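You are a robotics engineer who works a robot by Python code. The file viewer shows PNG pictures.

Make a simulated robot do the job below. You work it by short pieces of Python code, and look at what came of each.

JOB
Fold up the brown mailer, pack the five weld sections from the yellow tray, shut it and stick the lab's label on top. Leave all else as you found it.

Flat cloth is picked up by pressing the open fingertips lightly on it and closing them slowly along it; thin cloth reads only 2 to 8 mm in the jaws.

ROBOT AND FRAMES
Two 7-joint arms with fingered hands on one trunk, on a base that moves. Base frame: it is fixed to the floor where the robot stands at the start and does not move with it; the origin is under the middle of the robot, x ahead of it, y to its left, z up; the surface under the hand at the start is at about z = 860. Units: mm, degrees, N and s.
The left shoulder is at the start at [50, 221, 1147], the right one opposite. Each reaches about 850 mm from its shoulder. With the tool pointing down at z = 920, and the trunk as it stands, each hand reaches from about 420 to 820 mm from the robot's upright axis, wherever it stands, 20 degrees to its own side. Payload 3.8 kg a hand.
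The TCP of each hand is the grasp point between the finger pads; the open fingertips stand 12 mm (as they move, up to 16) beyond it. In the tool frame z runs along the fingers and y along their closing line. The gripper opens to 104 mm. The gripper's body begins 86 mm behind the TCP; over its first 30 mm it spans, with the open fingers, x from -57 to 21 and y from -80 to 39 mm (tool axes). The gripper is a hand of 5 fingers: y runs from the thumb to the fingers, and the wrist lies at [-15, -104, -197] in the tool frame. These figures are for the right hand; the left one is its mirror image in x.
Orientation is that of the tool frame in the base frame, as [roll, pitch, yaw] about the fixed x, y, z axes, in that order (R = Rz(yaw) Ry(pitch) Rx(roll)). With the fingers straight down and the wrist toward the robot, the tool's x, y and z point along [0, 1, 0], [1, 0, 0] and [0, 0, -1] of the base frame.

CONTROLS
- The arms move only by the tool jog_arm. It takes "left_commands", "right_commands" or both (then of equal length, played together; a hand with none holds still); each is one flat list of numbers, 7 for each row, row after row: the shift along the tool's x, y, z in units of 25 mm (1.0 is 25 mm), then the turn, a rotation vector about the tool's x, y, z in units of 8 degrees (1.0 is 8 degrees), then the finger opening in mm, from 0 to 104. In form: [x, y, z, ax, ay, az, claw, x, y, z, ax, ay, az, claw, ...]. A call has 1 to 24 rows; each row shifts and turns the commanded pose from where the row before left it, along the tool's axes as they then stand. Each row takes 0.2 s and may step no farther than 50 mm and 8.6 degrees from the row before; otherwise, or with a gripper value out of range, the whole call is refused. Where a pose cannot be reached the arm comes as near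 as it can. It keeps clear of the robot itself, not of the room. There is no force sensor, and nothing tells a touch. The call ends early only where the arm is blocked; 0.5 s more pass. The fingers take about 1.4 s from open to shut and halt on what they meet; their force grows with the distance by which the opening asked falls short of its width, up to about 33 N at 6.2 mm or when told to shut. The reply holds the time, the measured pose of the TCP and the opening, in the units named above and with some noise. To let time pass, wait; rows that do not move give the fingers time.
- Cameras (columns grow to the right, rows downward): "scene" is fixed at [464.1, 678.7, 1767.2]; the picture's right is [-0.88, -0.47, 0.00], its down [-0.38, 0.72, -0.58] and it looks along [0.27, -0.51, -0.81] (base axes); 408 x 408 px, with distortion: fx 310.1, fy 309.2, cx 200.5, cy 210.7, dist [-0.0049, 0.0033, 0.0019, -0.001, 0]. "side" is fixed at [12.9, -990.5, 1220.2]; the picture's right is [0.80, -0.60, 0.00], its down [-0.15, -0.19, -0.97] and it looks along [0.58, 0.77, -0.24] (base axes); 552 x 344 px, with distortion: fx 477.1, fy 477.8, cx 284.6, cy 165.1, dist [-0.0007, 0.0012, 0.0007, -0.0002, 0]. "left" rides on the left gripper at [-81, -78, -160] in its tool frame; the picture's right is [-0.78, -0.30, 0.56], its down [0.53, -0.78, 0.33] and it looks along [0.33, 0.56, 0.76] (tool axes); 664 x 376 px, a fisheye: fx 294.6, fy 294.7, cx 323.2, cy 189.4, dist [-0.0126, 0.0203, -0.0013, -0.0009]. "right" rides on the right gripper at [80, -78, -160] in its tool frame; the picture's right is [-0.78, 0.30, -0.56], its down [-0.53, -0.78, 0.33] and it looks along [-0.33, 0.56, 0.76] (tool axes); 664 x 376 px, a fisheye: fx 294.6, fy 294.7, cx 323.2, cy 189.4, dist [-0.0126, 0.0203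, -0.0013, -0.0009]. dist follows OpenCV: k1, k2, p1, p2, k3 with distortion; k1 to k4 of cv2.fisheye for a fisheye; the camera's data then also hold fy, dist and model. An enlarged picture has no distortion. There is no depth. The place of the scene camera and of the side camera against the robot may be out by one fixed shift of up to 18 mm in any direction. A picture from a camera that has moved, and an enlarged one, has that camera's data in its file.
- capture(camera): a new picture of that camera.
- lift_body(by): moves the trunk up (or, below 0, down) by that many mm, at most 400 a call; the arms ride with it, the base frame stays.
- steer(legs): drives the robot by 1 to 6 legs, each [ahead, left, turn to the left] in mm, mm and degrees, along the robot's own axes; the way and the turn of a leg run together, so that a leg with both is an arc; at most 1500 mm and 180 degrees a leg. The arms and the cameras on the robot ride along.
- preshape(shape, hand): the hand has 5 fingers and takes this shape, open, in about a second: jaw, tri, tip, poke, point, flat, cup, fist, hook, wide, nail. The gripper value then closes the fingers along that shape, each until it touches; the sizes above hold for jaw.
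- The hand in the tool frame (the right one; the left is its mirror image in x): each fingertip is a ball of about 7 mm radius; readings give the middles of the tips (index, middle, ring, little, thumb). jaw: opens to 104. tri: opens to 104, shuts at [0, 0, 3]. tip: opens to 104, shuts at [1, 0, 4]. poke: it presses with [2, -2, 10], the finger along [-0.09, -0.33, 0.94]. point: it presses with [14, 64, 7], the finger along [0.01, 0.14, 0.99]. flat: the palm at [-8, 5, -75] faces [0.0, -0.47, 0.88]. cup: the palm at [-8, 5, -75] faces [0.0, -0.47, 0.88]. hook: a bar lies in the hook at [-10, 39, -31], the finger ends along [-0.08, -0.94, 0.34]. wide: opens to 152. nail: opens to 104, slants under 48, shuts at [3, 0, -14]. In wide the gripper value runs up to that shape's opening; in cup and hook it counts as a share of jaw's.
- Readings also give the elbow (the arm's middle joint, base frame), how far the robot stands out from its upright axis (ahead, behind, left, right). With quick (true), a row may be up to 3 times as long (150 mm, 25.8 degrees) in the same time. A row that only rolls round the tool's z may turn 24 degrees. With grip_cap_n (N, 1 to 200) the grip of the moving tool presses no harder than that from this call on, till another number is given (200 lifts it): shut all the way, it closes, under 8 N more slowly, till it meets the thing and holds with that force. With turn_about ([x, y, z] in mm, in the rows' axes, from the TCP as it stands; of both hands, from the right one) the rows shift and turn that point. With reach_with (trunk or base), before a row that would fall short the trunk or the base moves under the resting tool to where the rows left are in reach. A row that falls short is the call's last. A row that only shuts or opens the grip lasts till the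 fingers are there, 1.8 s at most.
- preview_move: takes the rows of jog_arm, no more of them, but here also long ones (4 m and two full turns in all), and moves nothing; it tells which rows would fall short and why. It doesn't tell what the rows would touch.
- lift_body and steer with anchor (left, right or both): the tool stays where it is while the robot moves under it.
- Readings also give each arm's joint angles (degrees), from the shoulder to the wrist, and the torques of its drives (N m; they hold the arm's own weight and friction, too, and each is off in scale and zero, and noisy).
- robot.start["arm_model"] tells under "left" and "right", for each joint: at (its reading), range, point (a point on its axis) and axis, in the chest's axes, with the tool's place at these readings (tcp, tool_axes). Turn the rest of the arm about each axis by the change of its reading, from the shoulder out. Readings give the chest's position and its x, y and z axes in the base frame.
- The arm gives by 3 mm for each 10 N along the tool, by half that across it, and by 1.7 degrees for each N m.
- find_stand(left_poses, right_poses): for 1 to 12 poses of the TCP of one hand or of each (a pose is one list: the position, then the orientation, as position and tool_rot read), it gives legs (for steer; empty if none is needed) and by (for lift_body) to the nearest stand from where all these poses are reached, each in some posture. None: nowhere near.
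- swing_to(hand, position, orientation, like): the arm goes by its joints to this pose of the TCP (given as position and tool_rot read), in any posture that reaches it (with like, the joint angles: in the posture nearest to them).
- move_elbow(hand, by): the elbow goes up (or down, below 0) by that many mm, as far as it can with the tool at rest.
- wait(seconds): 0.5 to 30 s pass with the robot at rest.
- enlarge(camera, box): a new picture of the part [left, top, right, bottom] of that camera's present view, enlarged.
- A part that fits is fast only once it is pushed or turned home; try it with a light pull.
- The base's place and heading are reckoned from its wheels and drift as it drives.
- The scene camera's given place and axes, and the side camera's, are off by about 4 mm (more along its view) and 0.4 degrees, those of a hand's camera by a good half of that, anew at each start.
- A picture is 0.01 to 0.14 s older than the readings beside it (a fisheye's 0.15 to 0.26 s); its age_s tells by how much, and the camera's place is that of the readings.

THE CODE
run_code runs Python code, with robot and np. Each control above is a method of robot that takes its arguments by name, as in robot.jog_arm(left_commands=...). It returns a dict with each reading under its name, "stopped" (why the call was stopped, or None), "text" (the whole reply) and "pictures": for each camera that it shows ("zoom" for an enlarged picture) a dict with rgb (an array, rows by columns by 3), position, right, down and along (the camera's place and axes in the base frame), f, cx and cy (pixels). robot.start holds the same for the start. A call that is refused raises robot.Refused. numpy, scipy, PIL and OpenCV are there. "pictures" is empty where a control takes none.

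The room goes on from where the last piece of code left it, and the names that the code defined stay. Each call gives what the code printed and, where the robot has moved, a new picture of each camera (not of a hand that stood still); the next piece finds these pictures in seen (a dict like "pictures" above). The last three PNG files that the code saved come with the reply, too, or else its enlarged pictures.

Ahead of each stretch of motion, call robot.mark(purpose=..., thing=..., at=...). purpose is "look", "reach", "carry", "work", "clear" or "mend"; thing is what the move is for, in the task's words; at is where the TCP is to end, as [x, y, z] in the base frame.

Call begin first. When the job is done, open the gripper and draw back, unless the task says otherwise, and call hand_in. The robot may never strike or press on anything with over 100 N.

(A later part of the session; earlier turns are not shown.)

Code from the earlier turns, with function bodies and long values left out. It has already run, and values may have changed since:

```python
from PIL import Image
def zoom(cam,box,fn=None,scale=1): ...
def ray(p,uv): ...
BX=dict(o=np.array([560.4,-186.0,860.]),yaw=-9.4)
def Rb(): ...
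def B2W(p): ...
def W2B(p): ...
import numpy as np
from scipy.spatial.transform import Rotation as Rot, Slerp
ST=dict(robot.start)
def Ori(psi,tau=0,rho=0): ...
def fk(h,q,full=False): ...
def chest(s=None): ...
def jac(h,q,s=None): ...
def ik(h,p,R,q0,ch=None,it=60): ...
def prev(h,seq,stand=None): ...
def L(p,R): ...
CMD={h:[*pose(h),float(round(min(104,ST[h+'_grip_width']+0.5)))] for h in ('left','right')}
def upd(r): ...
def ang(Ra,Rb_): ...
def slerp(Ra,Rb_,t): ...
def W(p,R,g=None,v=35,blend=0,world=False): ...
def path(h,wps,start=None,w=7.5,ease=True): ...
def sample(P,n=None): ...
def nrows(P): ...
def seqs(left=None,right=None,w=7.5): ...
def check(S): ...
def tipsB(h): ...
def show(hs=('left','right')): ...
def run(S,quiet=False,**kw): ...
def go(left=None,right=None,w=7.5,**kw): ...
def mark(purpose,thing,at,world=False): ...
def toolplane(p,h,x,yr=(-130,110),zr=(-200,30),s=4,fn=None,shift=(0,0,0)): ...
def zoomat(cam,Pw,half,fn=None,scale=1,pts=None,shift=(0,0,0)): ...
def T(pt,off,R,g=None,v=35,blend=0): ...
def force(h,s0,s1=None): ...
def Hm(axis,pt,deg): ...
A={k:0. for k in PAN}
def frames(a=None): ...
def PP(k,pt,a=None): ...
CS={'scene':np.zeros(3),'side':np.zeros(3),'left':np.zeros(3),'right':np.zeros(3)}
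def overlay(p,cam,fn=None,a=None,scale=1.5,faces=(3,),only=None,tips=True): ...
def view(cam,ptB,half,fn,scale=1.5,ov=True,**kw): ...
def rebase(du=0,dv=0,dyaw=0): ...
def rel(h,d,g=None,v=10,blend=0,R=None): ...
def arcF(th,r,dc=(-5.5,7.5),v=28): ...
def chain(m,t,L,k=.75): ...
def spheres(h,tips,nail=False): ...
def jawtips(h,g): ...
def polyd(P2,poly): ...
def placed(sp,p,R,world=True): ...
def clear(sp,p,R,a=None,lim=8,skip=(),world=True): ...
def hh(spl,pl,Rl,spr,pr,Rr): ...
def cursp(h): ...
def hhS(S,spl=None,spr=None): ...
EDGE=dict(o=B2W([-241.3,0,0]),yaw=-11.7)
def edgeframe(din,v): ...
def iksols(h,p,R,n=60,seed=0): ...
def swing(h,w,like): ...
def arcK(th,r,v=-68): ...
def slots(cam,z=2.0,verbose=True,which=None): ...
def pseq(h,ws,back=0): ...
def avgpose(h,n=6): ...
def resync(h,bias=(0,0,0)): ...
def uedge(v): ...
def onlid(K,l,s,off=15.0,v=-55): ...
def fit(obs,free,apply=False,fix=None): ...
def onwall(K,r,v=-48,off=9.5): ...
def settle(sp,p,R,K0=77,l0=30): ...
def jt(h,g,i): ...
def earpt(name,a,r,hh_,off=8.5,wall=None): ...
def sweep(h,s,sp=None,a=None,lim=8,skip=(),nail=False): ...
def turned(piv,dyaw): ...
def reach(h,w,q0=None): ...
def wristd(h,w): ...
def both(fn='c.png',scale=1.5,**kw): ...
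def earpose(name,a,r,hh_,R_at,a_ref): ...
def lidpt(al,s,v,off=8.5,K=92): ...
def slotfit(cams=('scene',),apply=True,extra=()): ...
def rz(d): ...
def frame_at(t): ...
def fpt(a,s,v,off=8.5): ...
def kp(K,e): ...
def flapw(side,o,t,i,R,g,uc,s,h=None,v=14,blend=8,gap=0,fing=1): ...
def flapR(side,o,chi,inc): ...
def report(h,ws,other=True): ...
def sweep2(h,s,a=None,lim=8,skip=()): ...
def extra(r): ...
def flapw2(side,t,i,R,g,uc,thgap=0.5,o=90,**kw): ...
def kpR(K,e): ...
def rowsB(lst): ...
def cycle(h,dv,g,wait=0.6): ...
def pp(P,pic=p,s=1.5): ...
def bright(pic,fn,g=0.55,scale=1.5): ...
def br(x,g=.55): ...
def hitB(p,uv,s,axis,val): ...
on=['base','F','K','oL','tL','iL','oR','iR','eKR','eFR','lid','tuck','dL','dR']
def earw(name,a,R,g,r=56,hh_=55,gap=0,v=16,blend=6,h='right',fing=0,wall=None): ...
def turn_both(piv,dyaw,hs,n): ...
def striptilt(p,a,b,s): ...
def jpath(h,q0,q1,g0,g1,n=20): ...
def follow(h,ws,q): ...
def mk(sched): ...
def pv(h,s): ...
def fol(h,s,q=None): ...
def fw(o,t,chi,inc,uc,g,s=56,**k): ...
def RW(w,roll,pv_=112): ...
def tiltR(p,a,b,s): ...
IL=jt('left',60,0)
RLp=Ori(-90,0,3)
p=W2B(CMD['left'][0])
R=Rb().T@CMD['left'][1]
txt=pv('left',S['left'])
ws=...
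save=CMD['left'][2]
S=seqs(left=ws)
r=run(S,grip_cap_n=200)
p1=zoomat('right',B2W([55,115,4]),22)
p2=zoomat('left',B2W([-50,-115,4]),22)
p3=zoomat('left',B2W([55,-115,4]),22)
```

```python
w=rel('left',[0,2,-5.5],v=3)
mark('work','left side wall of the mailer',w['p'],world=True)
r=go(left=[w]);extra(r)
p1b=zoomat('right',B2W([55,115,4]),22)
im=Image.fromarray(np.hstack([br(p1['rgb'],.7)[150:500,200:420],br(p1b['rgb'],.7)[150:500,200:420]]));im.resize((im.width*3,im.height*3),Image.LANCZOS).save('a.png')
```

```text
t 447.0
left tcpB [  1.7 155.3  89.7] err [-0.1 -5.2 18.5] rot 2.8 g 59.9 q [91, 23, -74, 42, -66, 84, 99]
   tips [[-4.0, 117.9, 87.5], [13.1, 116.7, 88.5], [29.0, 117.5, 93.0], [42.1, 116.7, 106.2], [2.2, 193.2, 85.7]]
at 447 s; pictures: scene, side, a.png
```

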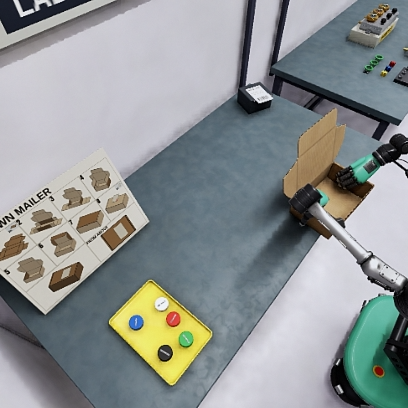

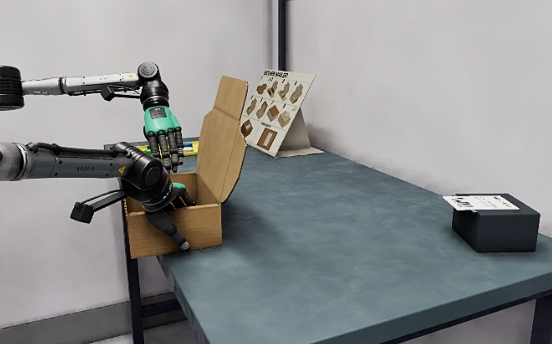

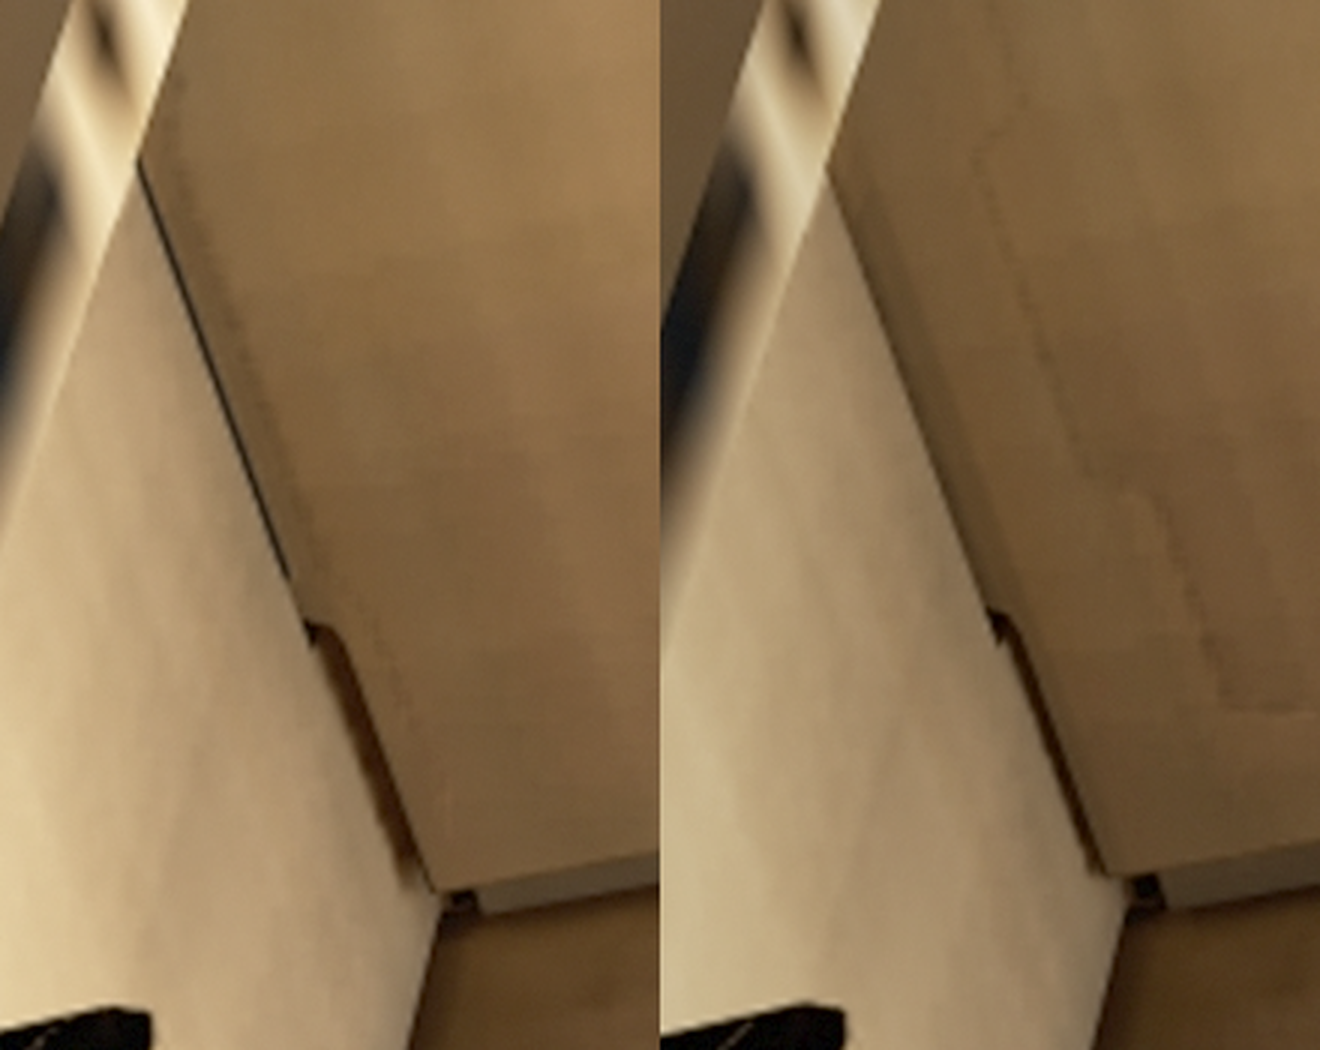

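```python
A.update(tL=85,iL=95)
pL1=zoomat('side',[790,-570,900],60,'a.png',scale=2)
pL2=zoomat('scene',[790,-570,900],28,'b.png',scale=2.4)
pT=zoomat('scene',[670,510,870],62,'c.png',scale=2.4)
print(EDGE,CS)
```

```text
{'o': array([ 324.09616311, -142.24889153,  860.        ]), 'yaw': -11.7, 'drift': array([ 5., -4.,  0.])} {'scene': array([-3.69937639, -1.1556935 ,  0.        ]), 'side': array([-2.79557263,  2.72194982,  2.7       ]), 'left': array([0., 0., 0.]), 'right': array([0., 0., 0.])}
at 447 s; pictures: a.png, b.png, c.png
```

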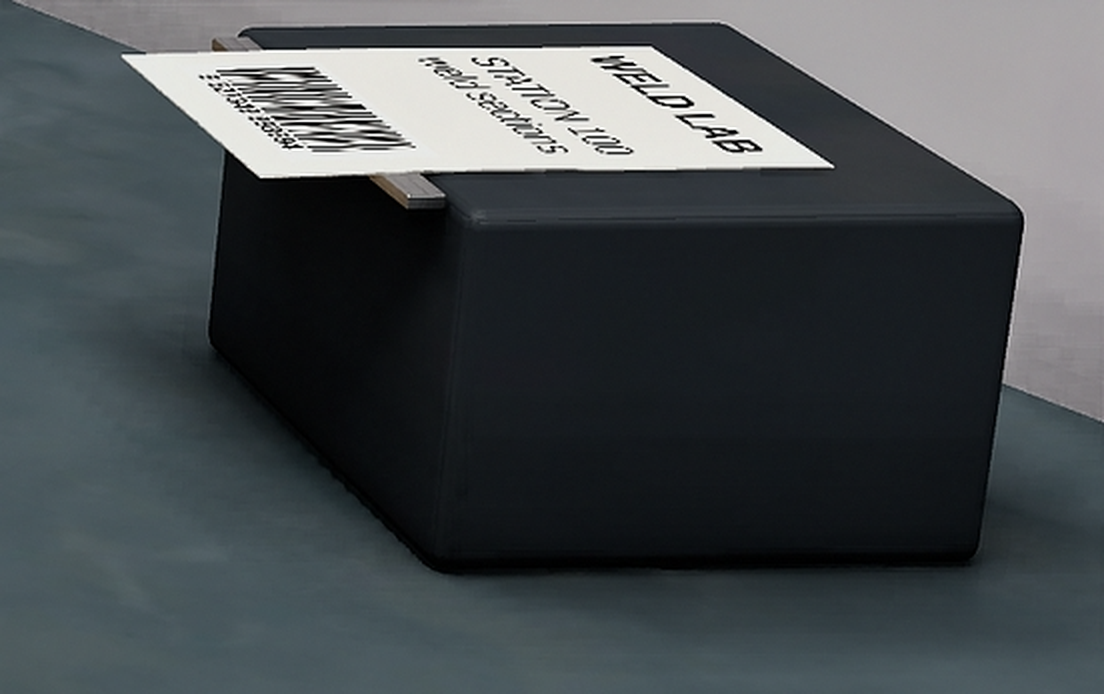

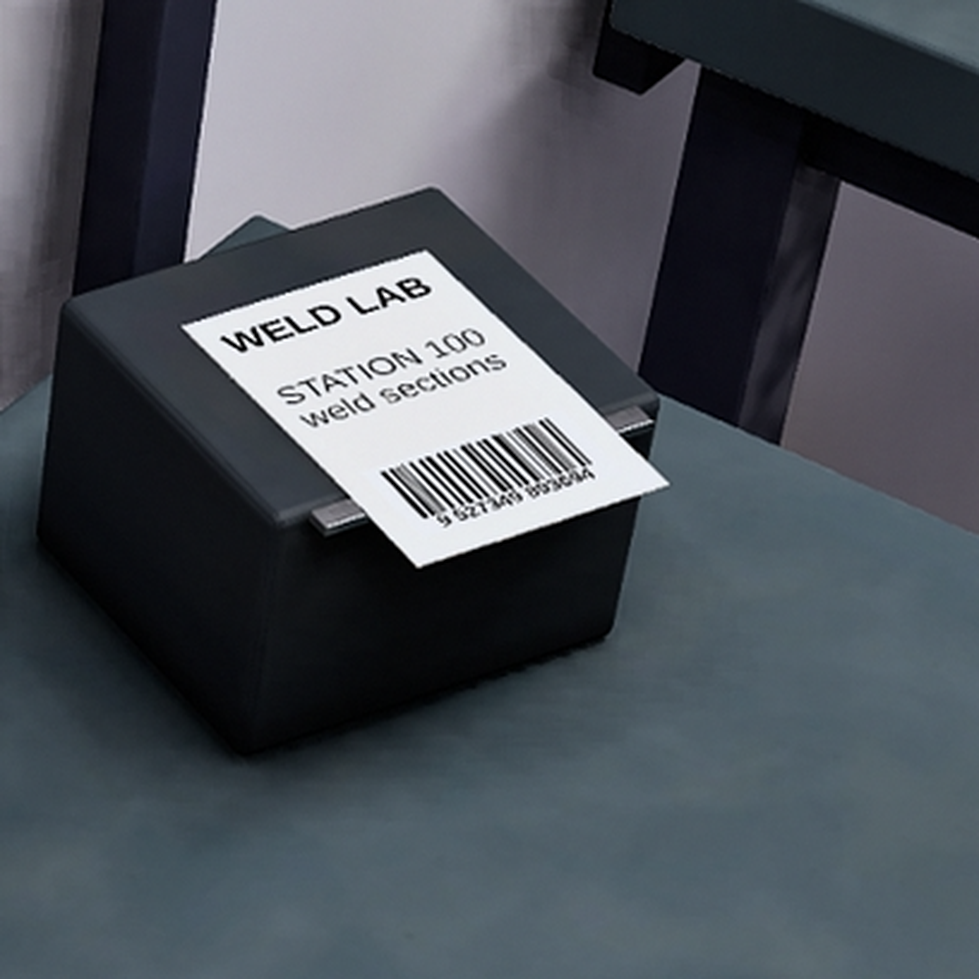

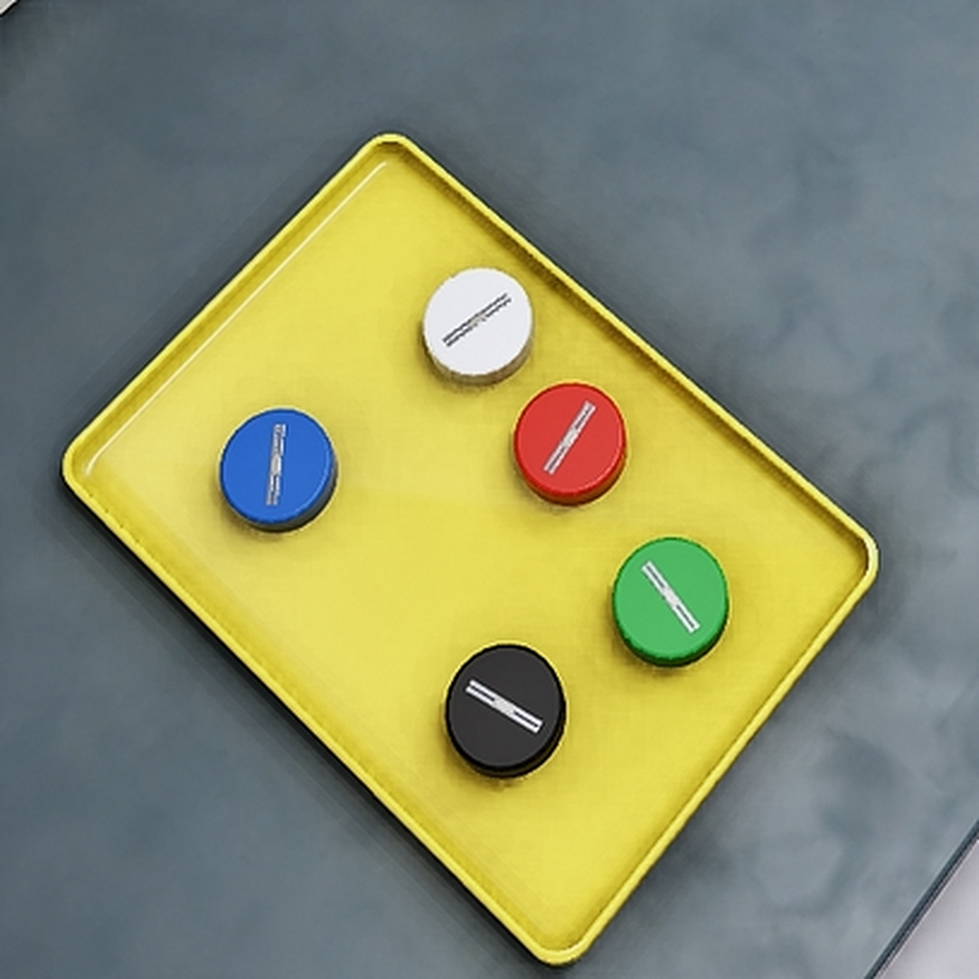

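```python
def rayS(p,cam,uv,s):
    o,d=ray(p,np.array(uv,float)/s-.5);return o-CS[cam],d
def tri2(*rs):
    Aa=sum(np.eye(3)-np.outer(d,d) for o,d in rs);b=sum((np.eye(3)-np.outer(d,d))@o for o,d in rs);x=np.linalg.solve(Aa,b)
    return x,[round(float(np.linalg.norm(np.cross(x-o,d))),1) for o,d in rs]
LC=[]
for a,b in[((121,56),(418,568)),((260,178),(669,486)),((834,167),(426,251)),((653,47),(181,324))]:
    x,e=tri2(rayS(pL1,'side',a,2),rayS(pL2,'scene',b,2.4));LC.append(x);print(x.round(1),e)
LC=np.array(LC);print([round(np.linalg.norm(LC[i]-LC[(i+1)%4]),1) for i in range(4)]);d=LC[2]+LC[3]-LC[0]-LC[1];print(np.degrees(np.arctan2(d[1],d[0])))
for nm,a,b in[('plate near',(408,199),(654,424)),('plate far',(212,40),(326,528)),('top nearfront',(462,212),(655,403)),('top nearback',(1020,207),(430,187)),('bot nearfront',(440,570),(610,634)),('bot farfront',(210,342),(245,752))]:
    x,e=tri2(rayS(pL1,'side',a,2),rayS(pL2,'scene',b,2.4));print(nm,x.round(1),e)
def hitz(r,z): o,d=r;return o+d*(z-o[2])/d[2]
PK={k:hitz(rayS(pT,'scene',uv,2.4),880) for k,uv in dict(blue=(276,465),white=(477,321),red=(570,439),green=(670,597),black=(504,706)).items()}
print({k:v.round(1) for k,v in PK.items()})
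print('dia',np.linalg.norm(hitz(rayS(pT,'scene',(514,439),2.4),880)-hitz(rayS(pT,'scene',(626,439),2.4),880)))
TR=np.array([hitz(rayS(pT,'scene',uv,2.4),872) for uv in[(388,122),(50,468),(553,975),(888,555)]]);print(TR.round())
pS=zoomat('side',[670,510,870],45,'a.png',scale=2)
```

```text
[ 787.8 -476.1  936.3] [2.8, 2.8]
[ 743.6 -538.5  936.3] [2.7, 2.7]
[ 836.1 -603.3  937.9] [3.5, 3.5]
[ 880.7 -541.5  937.9] [3.7, 3.7]
[np.float64(76.5), np.float64(113.0), np.float64(76.2), np.float64(113.7)]
-35.05743427345358
plate near [ 756.3 -562.1  936.1] [2.8, 2.8]
plate far [ 814.3 -480.2  936.1] [3.3, 3.3]
top nearfront [ 759.4 -571.5  935.6] [2.9, 2.9]
top nearback [ 846.8 -633.9  936.4] [3.7, 3.7]
bot nearfront [ 759.  -574.9  863.5] [2.7, 2.7]
bot farfront [ 826.  -479.   864.5] [3.4, 3.4]
{'blue': array([745.5, 541.7, 880. ]), 'white': array([709.9, 464.4, 880. ]), 'red': array([657.8, 485.2, 880. ]), 'green': array([600. , 515.2, 880. ]), 'black': array([632.2, 571.5, 880. ])}
dia 39.99353413620114
[[784. 412. 872.]
 [819. 579. 872.]
 [578. 631. 872.]
 [540. 466. 872.]]
at 447 s; pictures: a.png
```

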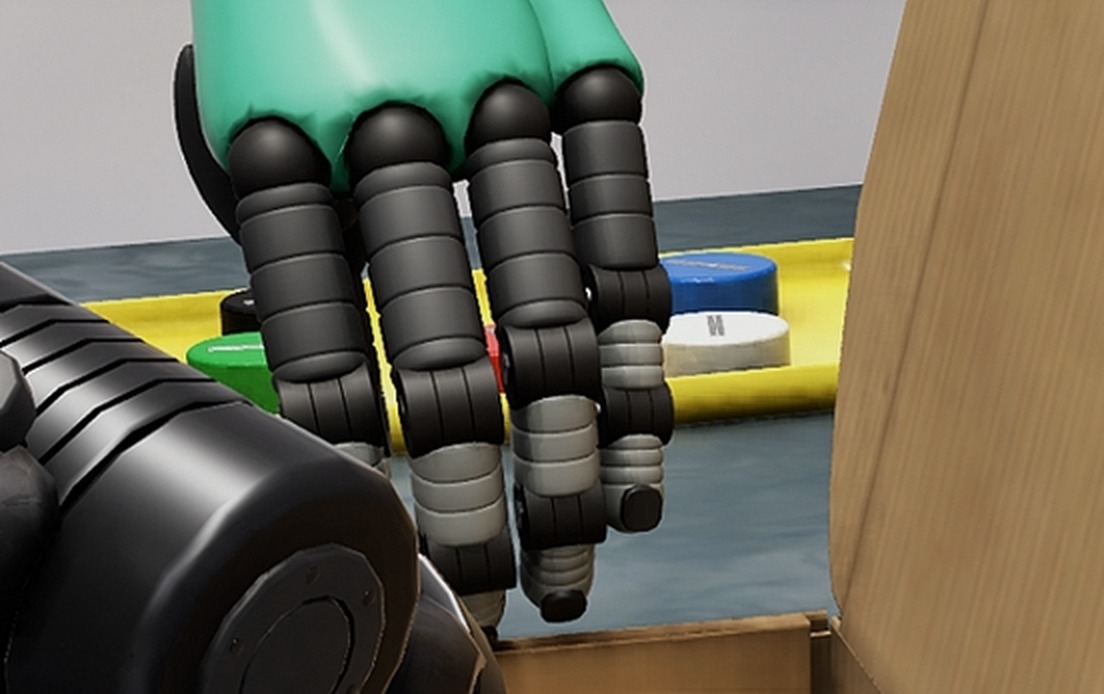

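```python
RT=Rot.from_euler('z',EDGE['yaw'],degrees=True).as_matrix();OT=EDGE['o']+EDGE['drift']
def W2T(p): return (np.asarray(p,float)-OT)@RT
def T2W(p): return np.asarray(p,float)@RT.T+OT
sc=robot.capture(camera='scene')['pictures']['scene']
pC=zoom('scene',[0,130,200,330]);Image.fromarray(pC['rgb']).resize((1020,1020),Image.LANCZOS).save('a.png')
pC2=zoomat('side',[980,400,980],70,'b.png',scale=2)
print('box',W2T(BX['o']).round(),'robot',W2T([*ST['robot x, y, heading'][:2],860]).round())
print({k:W2T(v).round().tolist() for k,v in PK.items()},W2T(TR).round().tolist(),W2T(LC).round().tolist())
for uv in[(150,222),(46,314),(237,98),(383,142),(100,149)]: print(uv,W2T(hitz(rayS(sc,'scene',uv,1),860)).round())
```

```text
box [41. 23.  0.] robot [-568.   34.    0.]
{'blue': [268.0, 758.0, 20.0], 'white': [249.0, 675.0, 20.0], 'red': [194.0, 685.0, 20.0], 'green': [131.0, 703.0, 20.0], 'black': [151.0, 764.0, 20.0]} [[333.0, 639.0, 12.0], [333.0, 810.0, 12.0], [86.0, 812.0, 12.0], [83.0, 642.0, 12.0]] [[516.0, -230.0, 76.0], [485.0, -300.0, 76.0], [589.0, -345.0, 78.0], [620.0, -275.0, 78.0]]
(150, 222) [490. 487.   0.]
(46, 314) [494. 907.   0.]
(237, 98) [ 680. -302.    0.]
(383, 142) [  11. -446.    0.]
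(100, 149) [914. 358.   0.]
at 447 s; pictures: a.png, b.png
```

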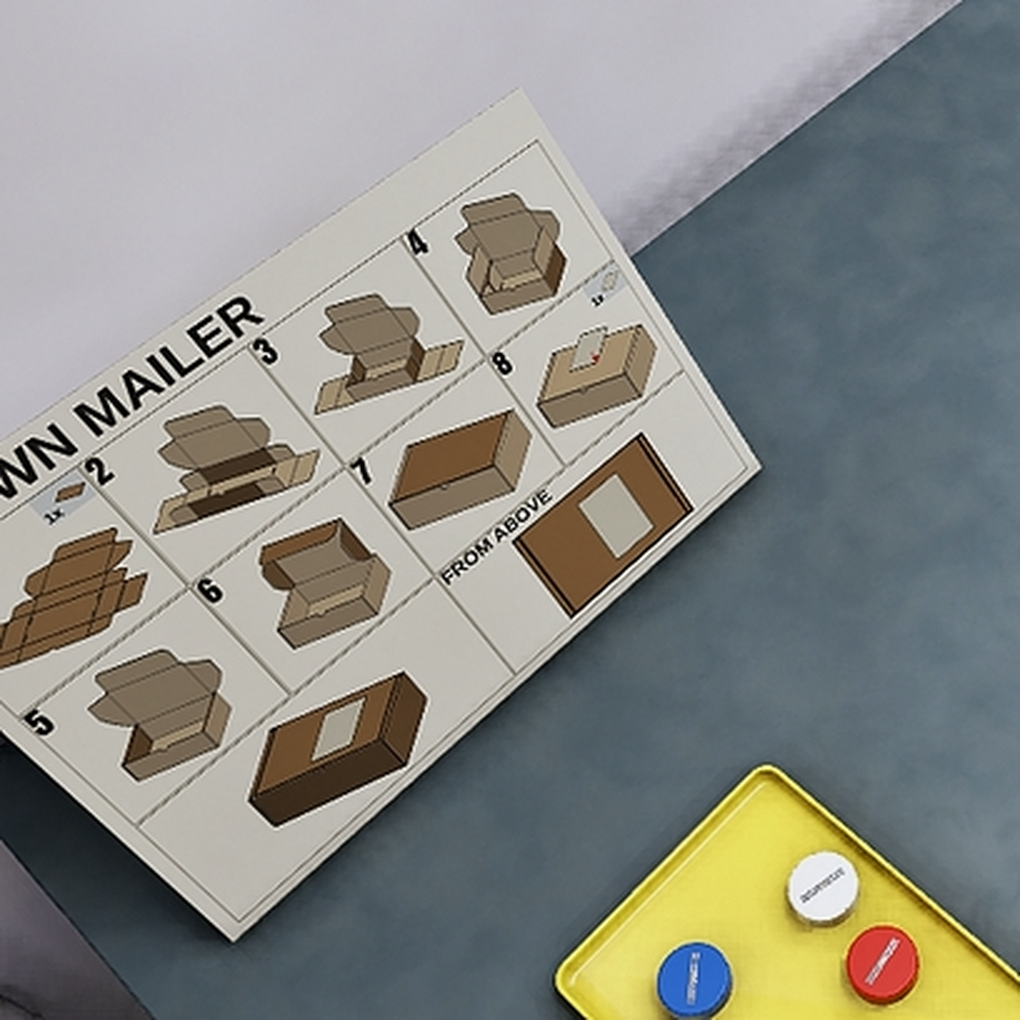

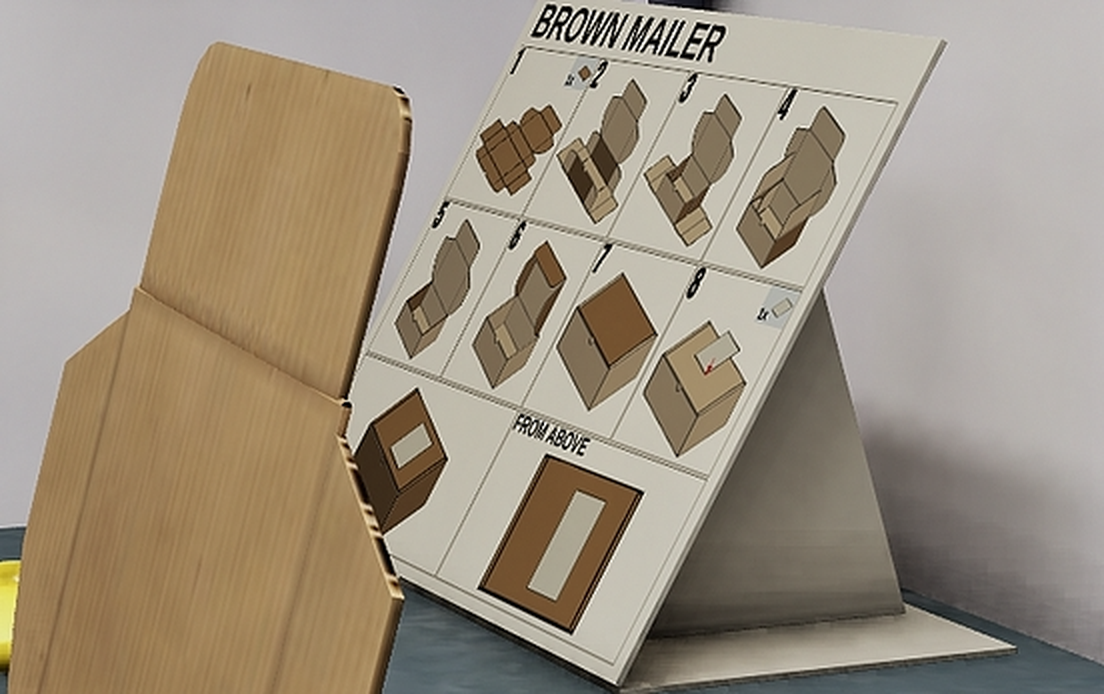

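```python
p2a=zoomat('left',B2W([-50,-115,4]),22)
p=W2B(CMD['right'][0]);print(p)
wr=[W([12,-119.6,24],Ori(90,1,-31),0,v=9,blend=4),W([21,-119.6,29],Ori(90,0,-36),0,v=7,blend=2),W([21,-120.2,8.5],Ori(90,0,-36),0,v=4)]
S=seqs(right=wr);txt=pv('right',S['right']);print(txt,sweep2('right',S['right'][3:5],lim=5))
if 'every' in txt:
    wl=rel('left',[0,-3,9],v=5)
    mark('work','right side wall of the mailer',wr[-1]['p'],world=True)
    r=go(left=[wl]);r=run(S);extra(r)
    p2=zoomat('left',B2W([-50,-115,4]),22)
    im=Image.fromarray(np.hstack([br(p2a['rgb'],.5)[170:500,200:480],br(p2['rgb'],.5)[170:500,200:480]]));im.resize((int(im.width*2.4),int(im.height*2.4)),Image.LANCZOS).save('a.png')
    p1=zoomat('right',B2W([-76,-121,80]),35); bright(p1,'c.png',scale=1.3,g=.7)
```

```text
[   6.41956182 -119.60876625    7.10178457]
every row is in reach {'eKR:idx3': (-0.7, 1), 'eKR:mid3': (-0.7, 1), 'eKR:ring3': (0.3, 1), 'eKR:lit3': (2.3, 1), 'eKR:th2': (4.8, 0), 'eKR:th3': (-1.9, 0), 'oR:idx3': (2.6, 1), 'oR:mid3': (2.6, 1), 'oR:ring3': (3.6, 1), 'oR:th2': (1.5, 0), 'oR:th3': (-5.2, 0), 'tR:palm': (-1.9, 1), 'iR:idx3': (-4.2, 1), 'iR:palm': (-1.2, 1), 'iR:mid3': (-4.2, 1), 'iR:ring3': (-3.2, 1), 'iR:lit3': (-1.2, 1), 'iR:th3': (1.6, 0), 'eFR:palm': (3.4, 1), 'oR:palm': (1.5, 1), 'table': (11.3, 1, 'idx3')}
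t 447.9
left tcpB [  2.6 152.9  91.5] err [ 0.8 -4.6 11.3] rot 1.9 g 57.7 q [92, 23, -74, 43, -66, 84, 100]
   tips [[-3.0, 115.6, 88.8], [13.6, 116.3, 88.3], [30.0, 115.1, 94.1], [43.1, 114.1, 107.3], [3.1, 190.9, 88.0]]
t 450.2
right tcpB [  19.6 -119.2   18.9] err [-1.4  1.  10.4] rot 0.6 g 10.6 q [99, 51, -109, 94, 95, -22, -56]
   tips [[17.7, -107.2, 13.2], [30.8, -109.7, 21.5], [41.2, -107.4, 35.4], [46.2, -111.0, 53.1], [21.9, -132.1, 16.5]]
at 450 s; pictures: scene, right, side, a.png, c.png
```

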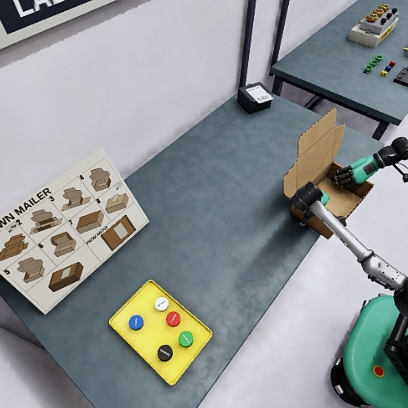

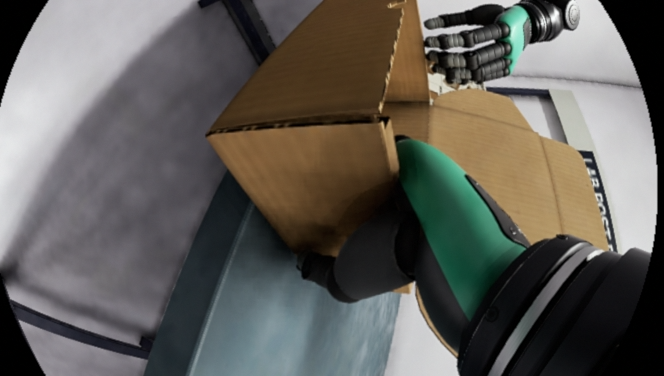

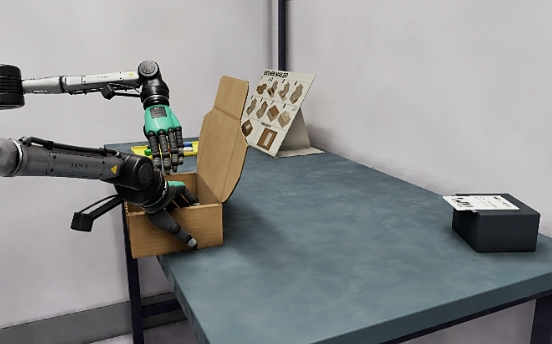

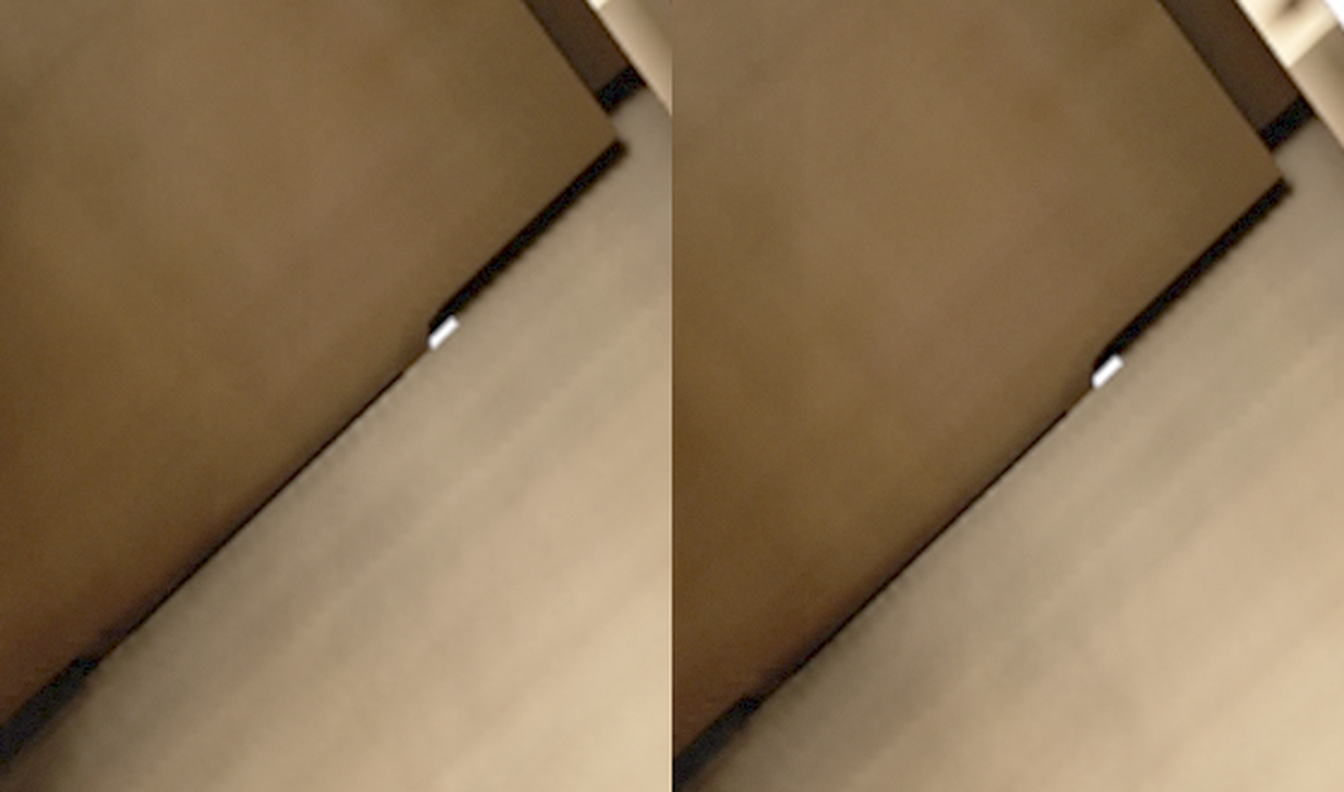

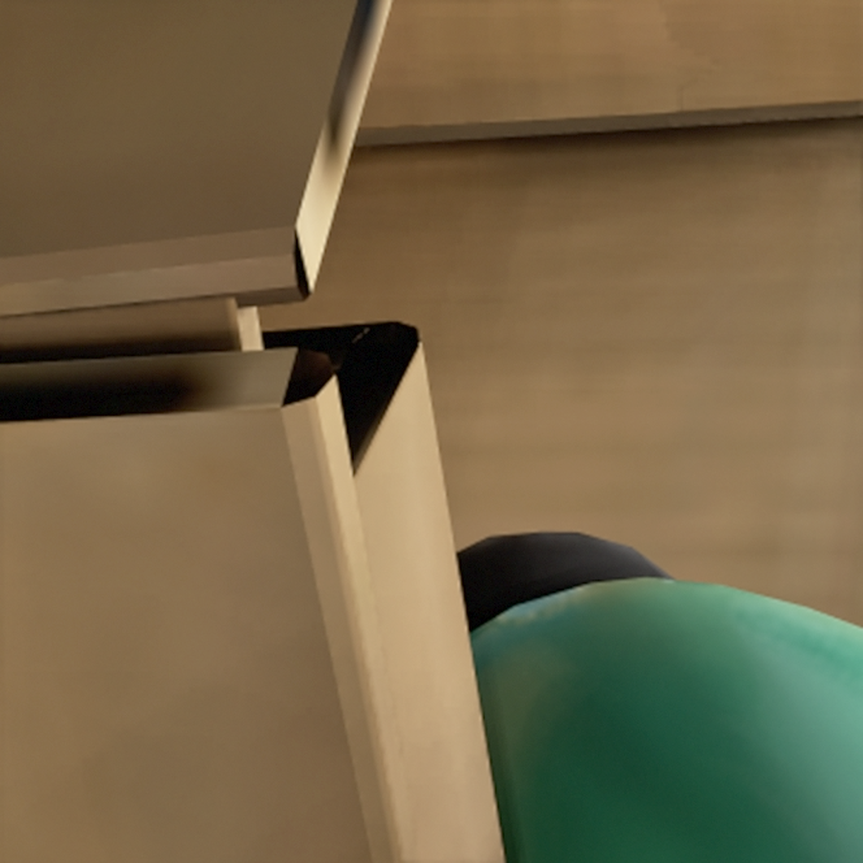

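```python
print(tiltR(p1,(420,340),(354,473),1.3))
def OriT(psi,tau=0,rho=0): return RT@Ori(psi,tau,rho)
def WT(p,R,g=None,v=35,blend=0): return W(T2W(p),R,g,v,blend,world=True)
rb=W2T([*ST['robot x, y, heading'][:2],860]);goal=np.array([-275,235,0.]);dv=goal-rb;print(rb,dv)
pk=W2T(PK['blue'])
hov=WT([pk[0]-dv[0]-12,pk[1]-dv[1]-8,125],OriT(8),60,v=48)
up=rel('left',[0,6,45],v=16,blend=25)
S=seqs(left=[up,hov],w=8);print(len(S['left']),pv('left',S['left']),sweep2('left',S['left'][2:],lim=15),hhS(S))
print(fol('left',S['left'])[::3])
Rr=Rot.from_euler('z',ST['robot x, y, heading'][2],degrees=True).as_matrix();print('leg',Rr.T@RT@dv)
```

```text
(array([ -76.5, -116.5,   79.5]), array([ -76.5, -122.5,   78.5]), 9.5)
[-568.14216902   33.73785551    0.        ] [293.14216902 201.26214449   0.        ]
16 every row is in reach {'table': (99, 0)} (190.0, 'idx2', 'palm', 0)
[[92, 22, -75, 41, -67, 85, 99, 0], [94, 35, -75, 55, -67, 81, 113, 0], [92, 54, -75, 74, -72, 69, 135, 0], [92, 68, -77, 84, -79, 62, 155, 0], [148, 70, -147, 88, -70, 45, 172, 1], [146, 72, -147, 76, -66, 49, 172, 35]]
leg [297.63281837 194.55972732   0.        ]
at 450 s; pictures: scene, side
```

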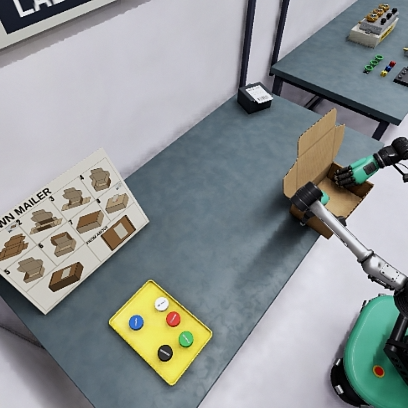

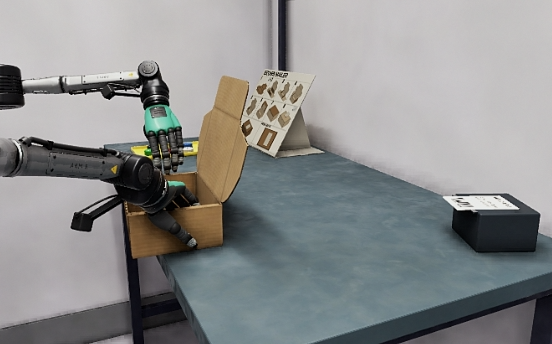

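```python
up=rel('left',[-15,40,55],v=22)
qa,_=ik('left',up['p'],up['R'],ST['left_joint angles']);print(qa.round())
sols=iksols('left',hov['p'],hov['R'],n=120)
c,Rc=chest()
def elbow(h,q): return c+Rc@fk(h,q,True)[3][3]
good=sorted([q for q in sols if q[5]<0 and abs(q[4])<110 and -100<q[2]<30 and q[0]>0],key=lambda q:q[2])
for q in good[::max(1,len(good)//7)]:
    P=jpath('left',qa,q,60,60,n=25)
    print(q.round(),elbow('left',q).round(),sweep2('left',P,lim=40));print('    ',[W2T(p).round().astype(int).tolist() for p,R,g in P[::4]])
```

```text
[ 96.  28. -74.  45. -66.  90. 101.]
[ 75.  81. -59.  88.  78. -62.  13.] [ -20.  477. 1136.] {'table': (99, 0)}
     [[45, 221, 135], [108, 198, 203], [161, 261, 287], [185, 385, 319], [161, 504, 276], [85, 562, 191], [-37, 549, 125]]
[ 70.  81. -53.  88.  77. -63.  13.] [ -20.  477. 1131.] {'table': (99, 0)}
     [[45, 221, 135], [108, 197, 201], [162, 262, 283], [185, 389, 313], [160, 508, 269], [83, 564, 187], [-37, 549, 125]]
[ 51.  76. -28.  88.  72. -68.  11.] [ -15.  471. 1104.] {'dL:ring3': (37.0, 4), 'table': (99, 0)}
     [[45, 221, 135], [111, 191, 196], [168, 266, 273], [189, 405, 293], [157, 526, 244], [78, 573, 171], [-37, 549, 125]]
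[ 43.  71. -16.  88.  67. -73.   9.] [  -9.  463. 1080.] {'dL:ring3': (34.3, 4), 'table': (99, 0)}
     [[45, 221, 135], [114, 184, 197], [174, 262, 275], [194, 407, 291], [158, 530, 238], [77, 575, 165], [-37, 549, 125]]
[ 43.  70. -15.  88.  66. -73.   9.] [  -9.  463. 1079.] {'dL:lit3': (39.9, 3), 'dL:ring3': (34.2, 4), 'table': (99, 0)}
     [[45, 221, 135], [114, 184, 197], [174, 261, 275], [194, 407, 291], [158, 530, 238], [77, 575, 165], [-37, 549, 125]]
[ 41.  68. -11.  88.  64. -76.   8.] [  -6.  458. 1068.] {'dL:lit3': (39.2, 3), 'dL:ring3': (33.4, 4), 'dL:th3': (36.7, 5), 'table': (99, 0)}
     [[45, 221, 135], [116, 180, 198], [177, 258, 278], [197, 406, 293], [160, 530, 238], [78, 574, 164], [-37, 549, 125]]
[ 39.  61.  -3.  88.  58. -81.   5.] [   3.  444. 1044.] {'dL:ring3': (32.2, 4), 'dL:lit3': (37.8, 3), 'lid:ring3': (35.1, 4), 'tuck:ring3': (37.5, 4), 'dL:mid3': (39.4, 4), 'dL:th3': (29.5, 5), 'table': (99, 0)}
     [[45, 221, 135], [119, 172, 203], [183, 248, 288], [203, 399, 302], [165, 525, 242], [80, 571, 164], [-37, 549, 125]]
[ 39.  56.   2.  87.  52. -85.   2.] [  12.  428. 1024.] {'lid:ring3': (31.4, 4), 'lid:lit3': (39.5, 3), 'dL:ring3': (32.2, 4), 'dL:lit3': (36.9, 3), 'lid:mid3': (38.1, 4), 'tuck:mid3': (35.1, 5), 'tuck:ring3': (32.8, 4), 'tuck:lit3': (39.9, 4), 'dL:mid3': (37.9, 4), 'dL:th3': (25.0, 5), 'table': (99, 0)}
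     [[45, 221, 135], [123, 164, 209], [188, 238, 300], [209, 391, 315], [170, 519, 250], [83, 567, 167], [-37, 549, 125]]
[ 40.  51.   6.  87.  48. -88.  -0.] [  20.  414. 1011.] {'lid:ring3': (30.7, 4), 'lid:lit3': (37.7, 3), 'tuck:lit3': (36.4, 4), 'dL:ring3': (33.0, 4), 'dL:lit3': (36.6, 3), 'lid:mid3': (37.0, 4), 'tuck:mid3': (31.4, 5), 'tuck:ring3': (29.9, 5), 'dL:mid3': (37.1, 4), 'dL:th3': (24.0, 5), 'tuck:idx3': (38.2, 6), 'table': (99, 0)}
     [[45, 221, 135], [125, 158, 213], [191, 229, 310], [213, 384, 326], [174, 515, 258], [85, 564, 170], [-37, 549, 125]]
[ 40.  50.   7.  88.  46. -89.  -1.] [  22.  410. 1008.] {'lid:ring3': (30.9, 4), 'lid:lit3': (37.3, 3), 'tuck:lit3': (35.5, 4), 'dL:ring3': (33.5, 4), 'dL:lit3': (36.6, 3), 'lid:mid3': (36.8, 4), 'tuck:mid3': (30.5, 5), 'tuck:ring3': (28.7, 5), 'dL:mid3': (37.1, 4), 'dL:th3': (24.0, 5), 'tuck:idx3': (37.1, 6), 'table': (99, 0)}
     [[45, 221, 135], [126, 156, 215], [192, 227, 313], [214, 381, 330], [175, 513, 260], [86, 563, 172], [-37, 549, 125]]
[ 42.  43.  12.  87.  39. -93.  -6.] [ 34. 387. 992.] {'lid:ring3': (34.1, 4), 'lid:lit3': (36.2, 3), 'tuck:lit3': (32.3, 4), 'dL:ring3': (36.8, 3), 'dL:lit3': (36.9, 3), 'lid:mid3': (36.5, 4), 'tuck:mid3': (28.2, 5), 'tuck:ring3': (24.9, 5), 'dL:mid3': (39.4, 4), 'dL:th3': (25.5, 5), 'tuck:idx3': (33.5, 6), 'table': (99, 0)}
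     [[45, 221, 135], [129, 147, 223], [196, 214, 330], [218, 371, 351], [179, 506, 277], [89, 559, 179], [-37, 549, 125]]
[ 44.  36.  18.  87.  31. -97. -11.] [ 50. 357. 979.] {'lid:ring3': (35.9, 3), 'lid:lit3': (37.3, 3), 'tuck:ring3': (25.4, 5), 'tuck:lit3': (32.0, 4), 'dL:ring3': (38.6, 3), 'dL:lit3': (39.6, 3), 'lid:mid3': (39.0, 4), 'tuck:mid3': (28.9, 5), 'dL:th3': (28.3, 4), 'tuck:idx3': (35.5, 6), 'table': (99, 0)}
     [[45, 221, 135], [133, 137, 233], [198, 199, 353], [220, 359, 379], [182, 500, 300], [91, 557, 192], [-37, 549, 125]]
[  52.   21.   30.   87.   11. -102.  -25.] [ 83. 289. 974.] {'lid:ring3': (37.8, 3), 'tuck:ring3': (32.9, 4), 'tuck:lit3': (37.7, 4), 'dL:th3': (30.1, 4), 'lid:th3': (33.2, 4), 'tuck:mid3': (38.3, 4), 'tuck:th3': (28.7, 5), 'table': (99, 0)}
     [[45, 221, 135], [138, 117, 257], [198, 171, 409], [215, 340, 454], [178, 497, 365], [89, 561, 227], [-37, 549, 125]]
at 450 s; pictures: none, as the robot has not moved
```

```python
up=rel('left',[0,6,40],v=16,blend=22)
w2=W([-45,320,150],Ori(-70,0,0),60,v=45)
S=seqs(left=[up,w2],w=8);txt=pv('left',S['left']);sw=sweep2('left',S['left'][2:],lim=12);print(txt,sw)
qa=np.array(fol('left',S['left'])[-1][:7],float);qb,_=ik('left',hov['p'],hov['R'],[55,77,-33,88,73,-67,11])
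P=jpath('left',qa,qb,60,60,n=25);s2=sweep2('left',P,lim=100);print(qa,qb.round(),s2,[W2T(p).round().astype(int).tolist() for p,R,g in P[::4]])
if 'every' in txt and len(sw)==1 and len(s2)==1:
    mark('clear','left side wall of the mailer',w2['p'],world=True)
    r=run(S);extra(r)
    mark('reach','blue weld section',hov['p'],world=True)
    r=swing('left',hov,qb);extra(r);show(['left']);print(ST['left_elbow'],ST['t'])
```

```text
every row is in reach {'table': (99, 0)}
[ 96.  46. -73.  54. -66.  87. 113.] [ 54.  77. -33.  88.  73. -67.  12.] {'table': (99, 0)} [[26, 345, 156], [92, 307, 220], [139, 356, 300], [156, 464, 324], [132, 559, 274], [67, 587, 188], [-37, 549, 125]]
t 452.7
left tcpB [-42.2 319.7 149.5] err [ 2.8 -0.3 -0.5] rot 0.1 g 58.9 q [96, 46, -73, 54, -66, 88, 113]
   tips [[-35.0, 282.7, 146.0], [-19.3, 288.6, 145.8], [-3.5, 293.5, 149.2], [10.1, 296.9, 161.4], [-54.9, 355.6, 147.2]]
left tcpB [-123.8  517.6  124. ] err [ 0.2  0.6 -1. ] rot 0.2 g 58.9 q [54, 78, -33, 88, 74, -67, 12]
   tips [[-86.3, 520.4, 120.5], [-90.3, 536.6, 120.3], [-93.3, 553.0, 123.7], [-95.1, 566.9, 135.9], [-161.0, 509.1, 121.7]]
[-13.8, 472.9, 1115.2] 456.5
at 457 s; pictures: scene, left, side
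```

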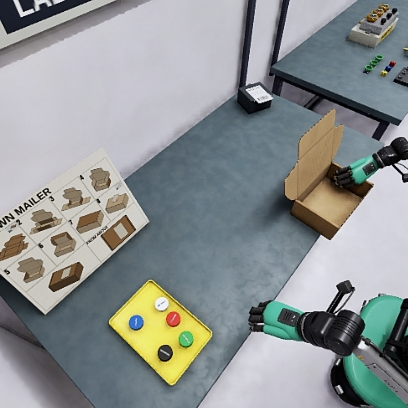

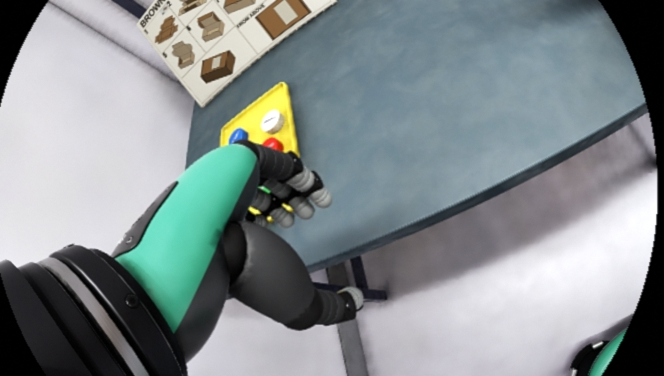

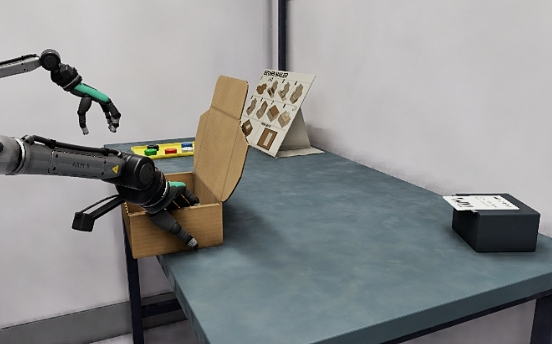

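```python
for c in ['scene','side']:
    p=robot.capture(camera=c)['pictures'][c]; bright(p,c+'.png',g=.8,scale=2.2 if c=='scene' else 2)
p=robot.capture(camera='left')['pictures']['left'];bright(p,'l.png',g=.8,scale=1.6)
```

```text
at 457 s; pictures: scene.png, side.png, l.png
```

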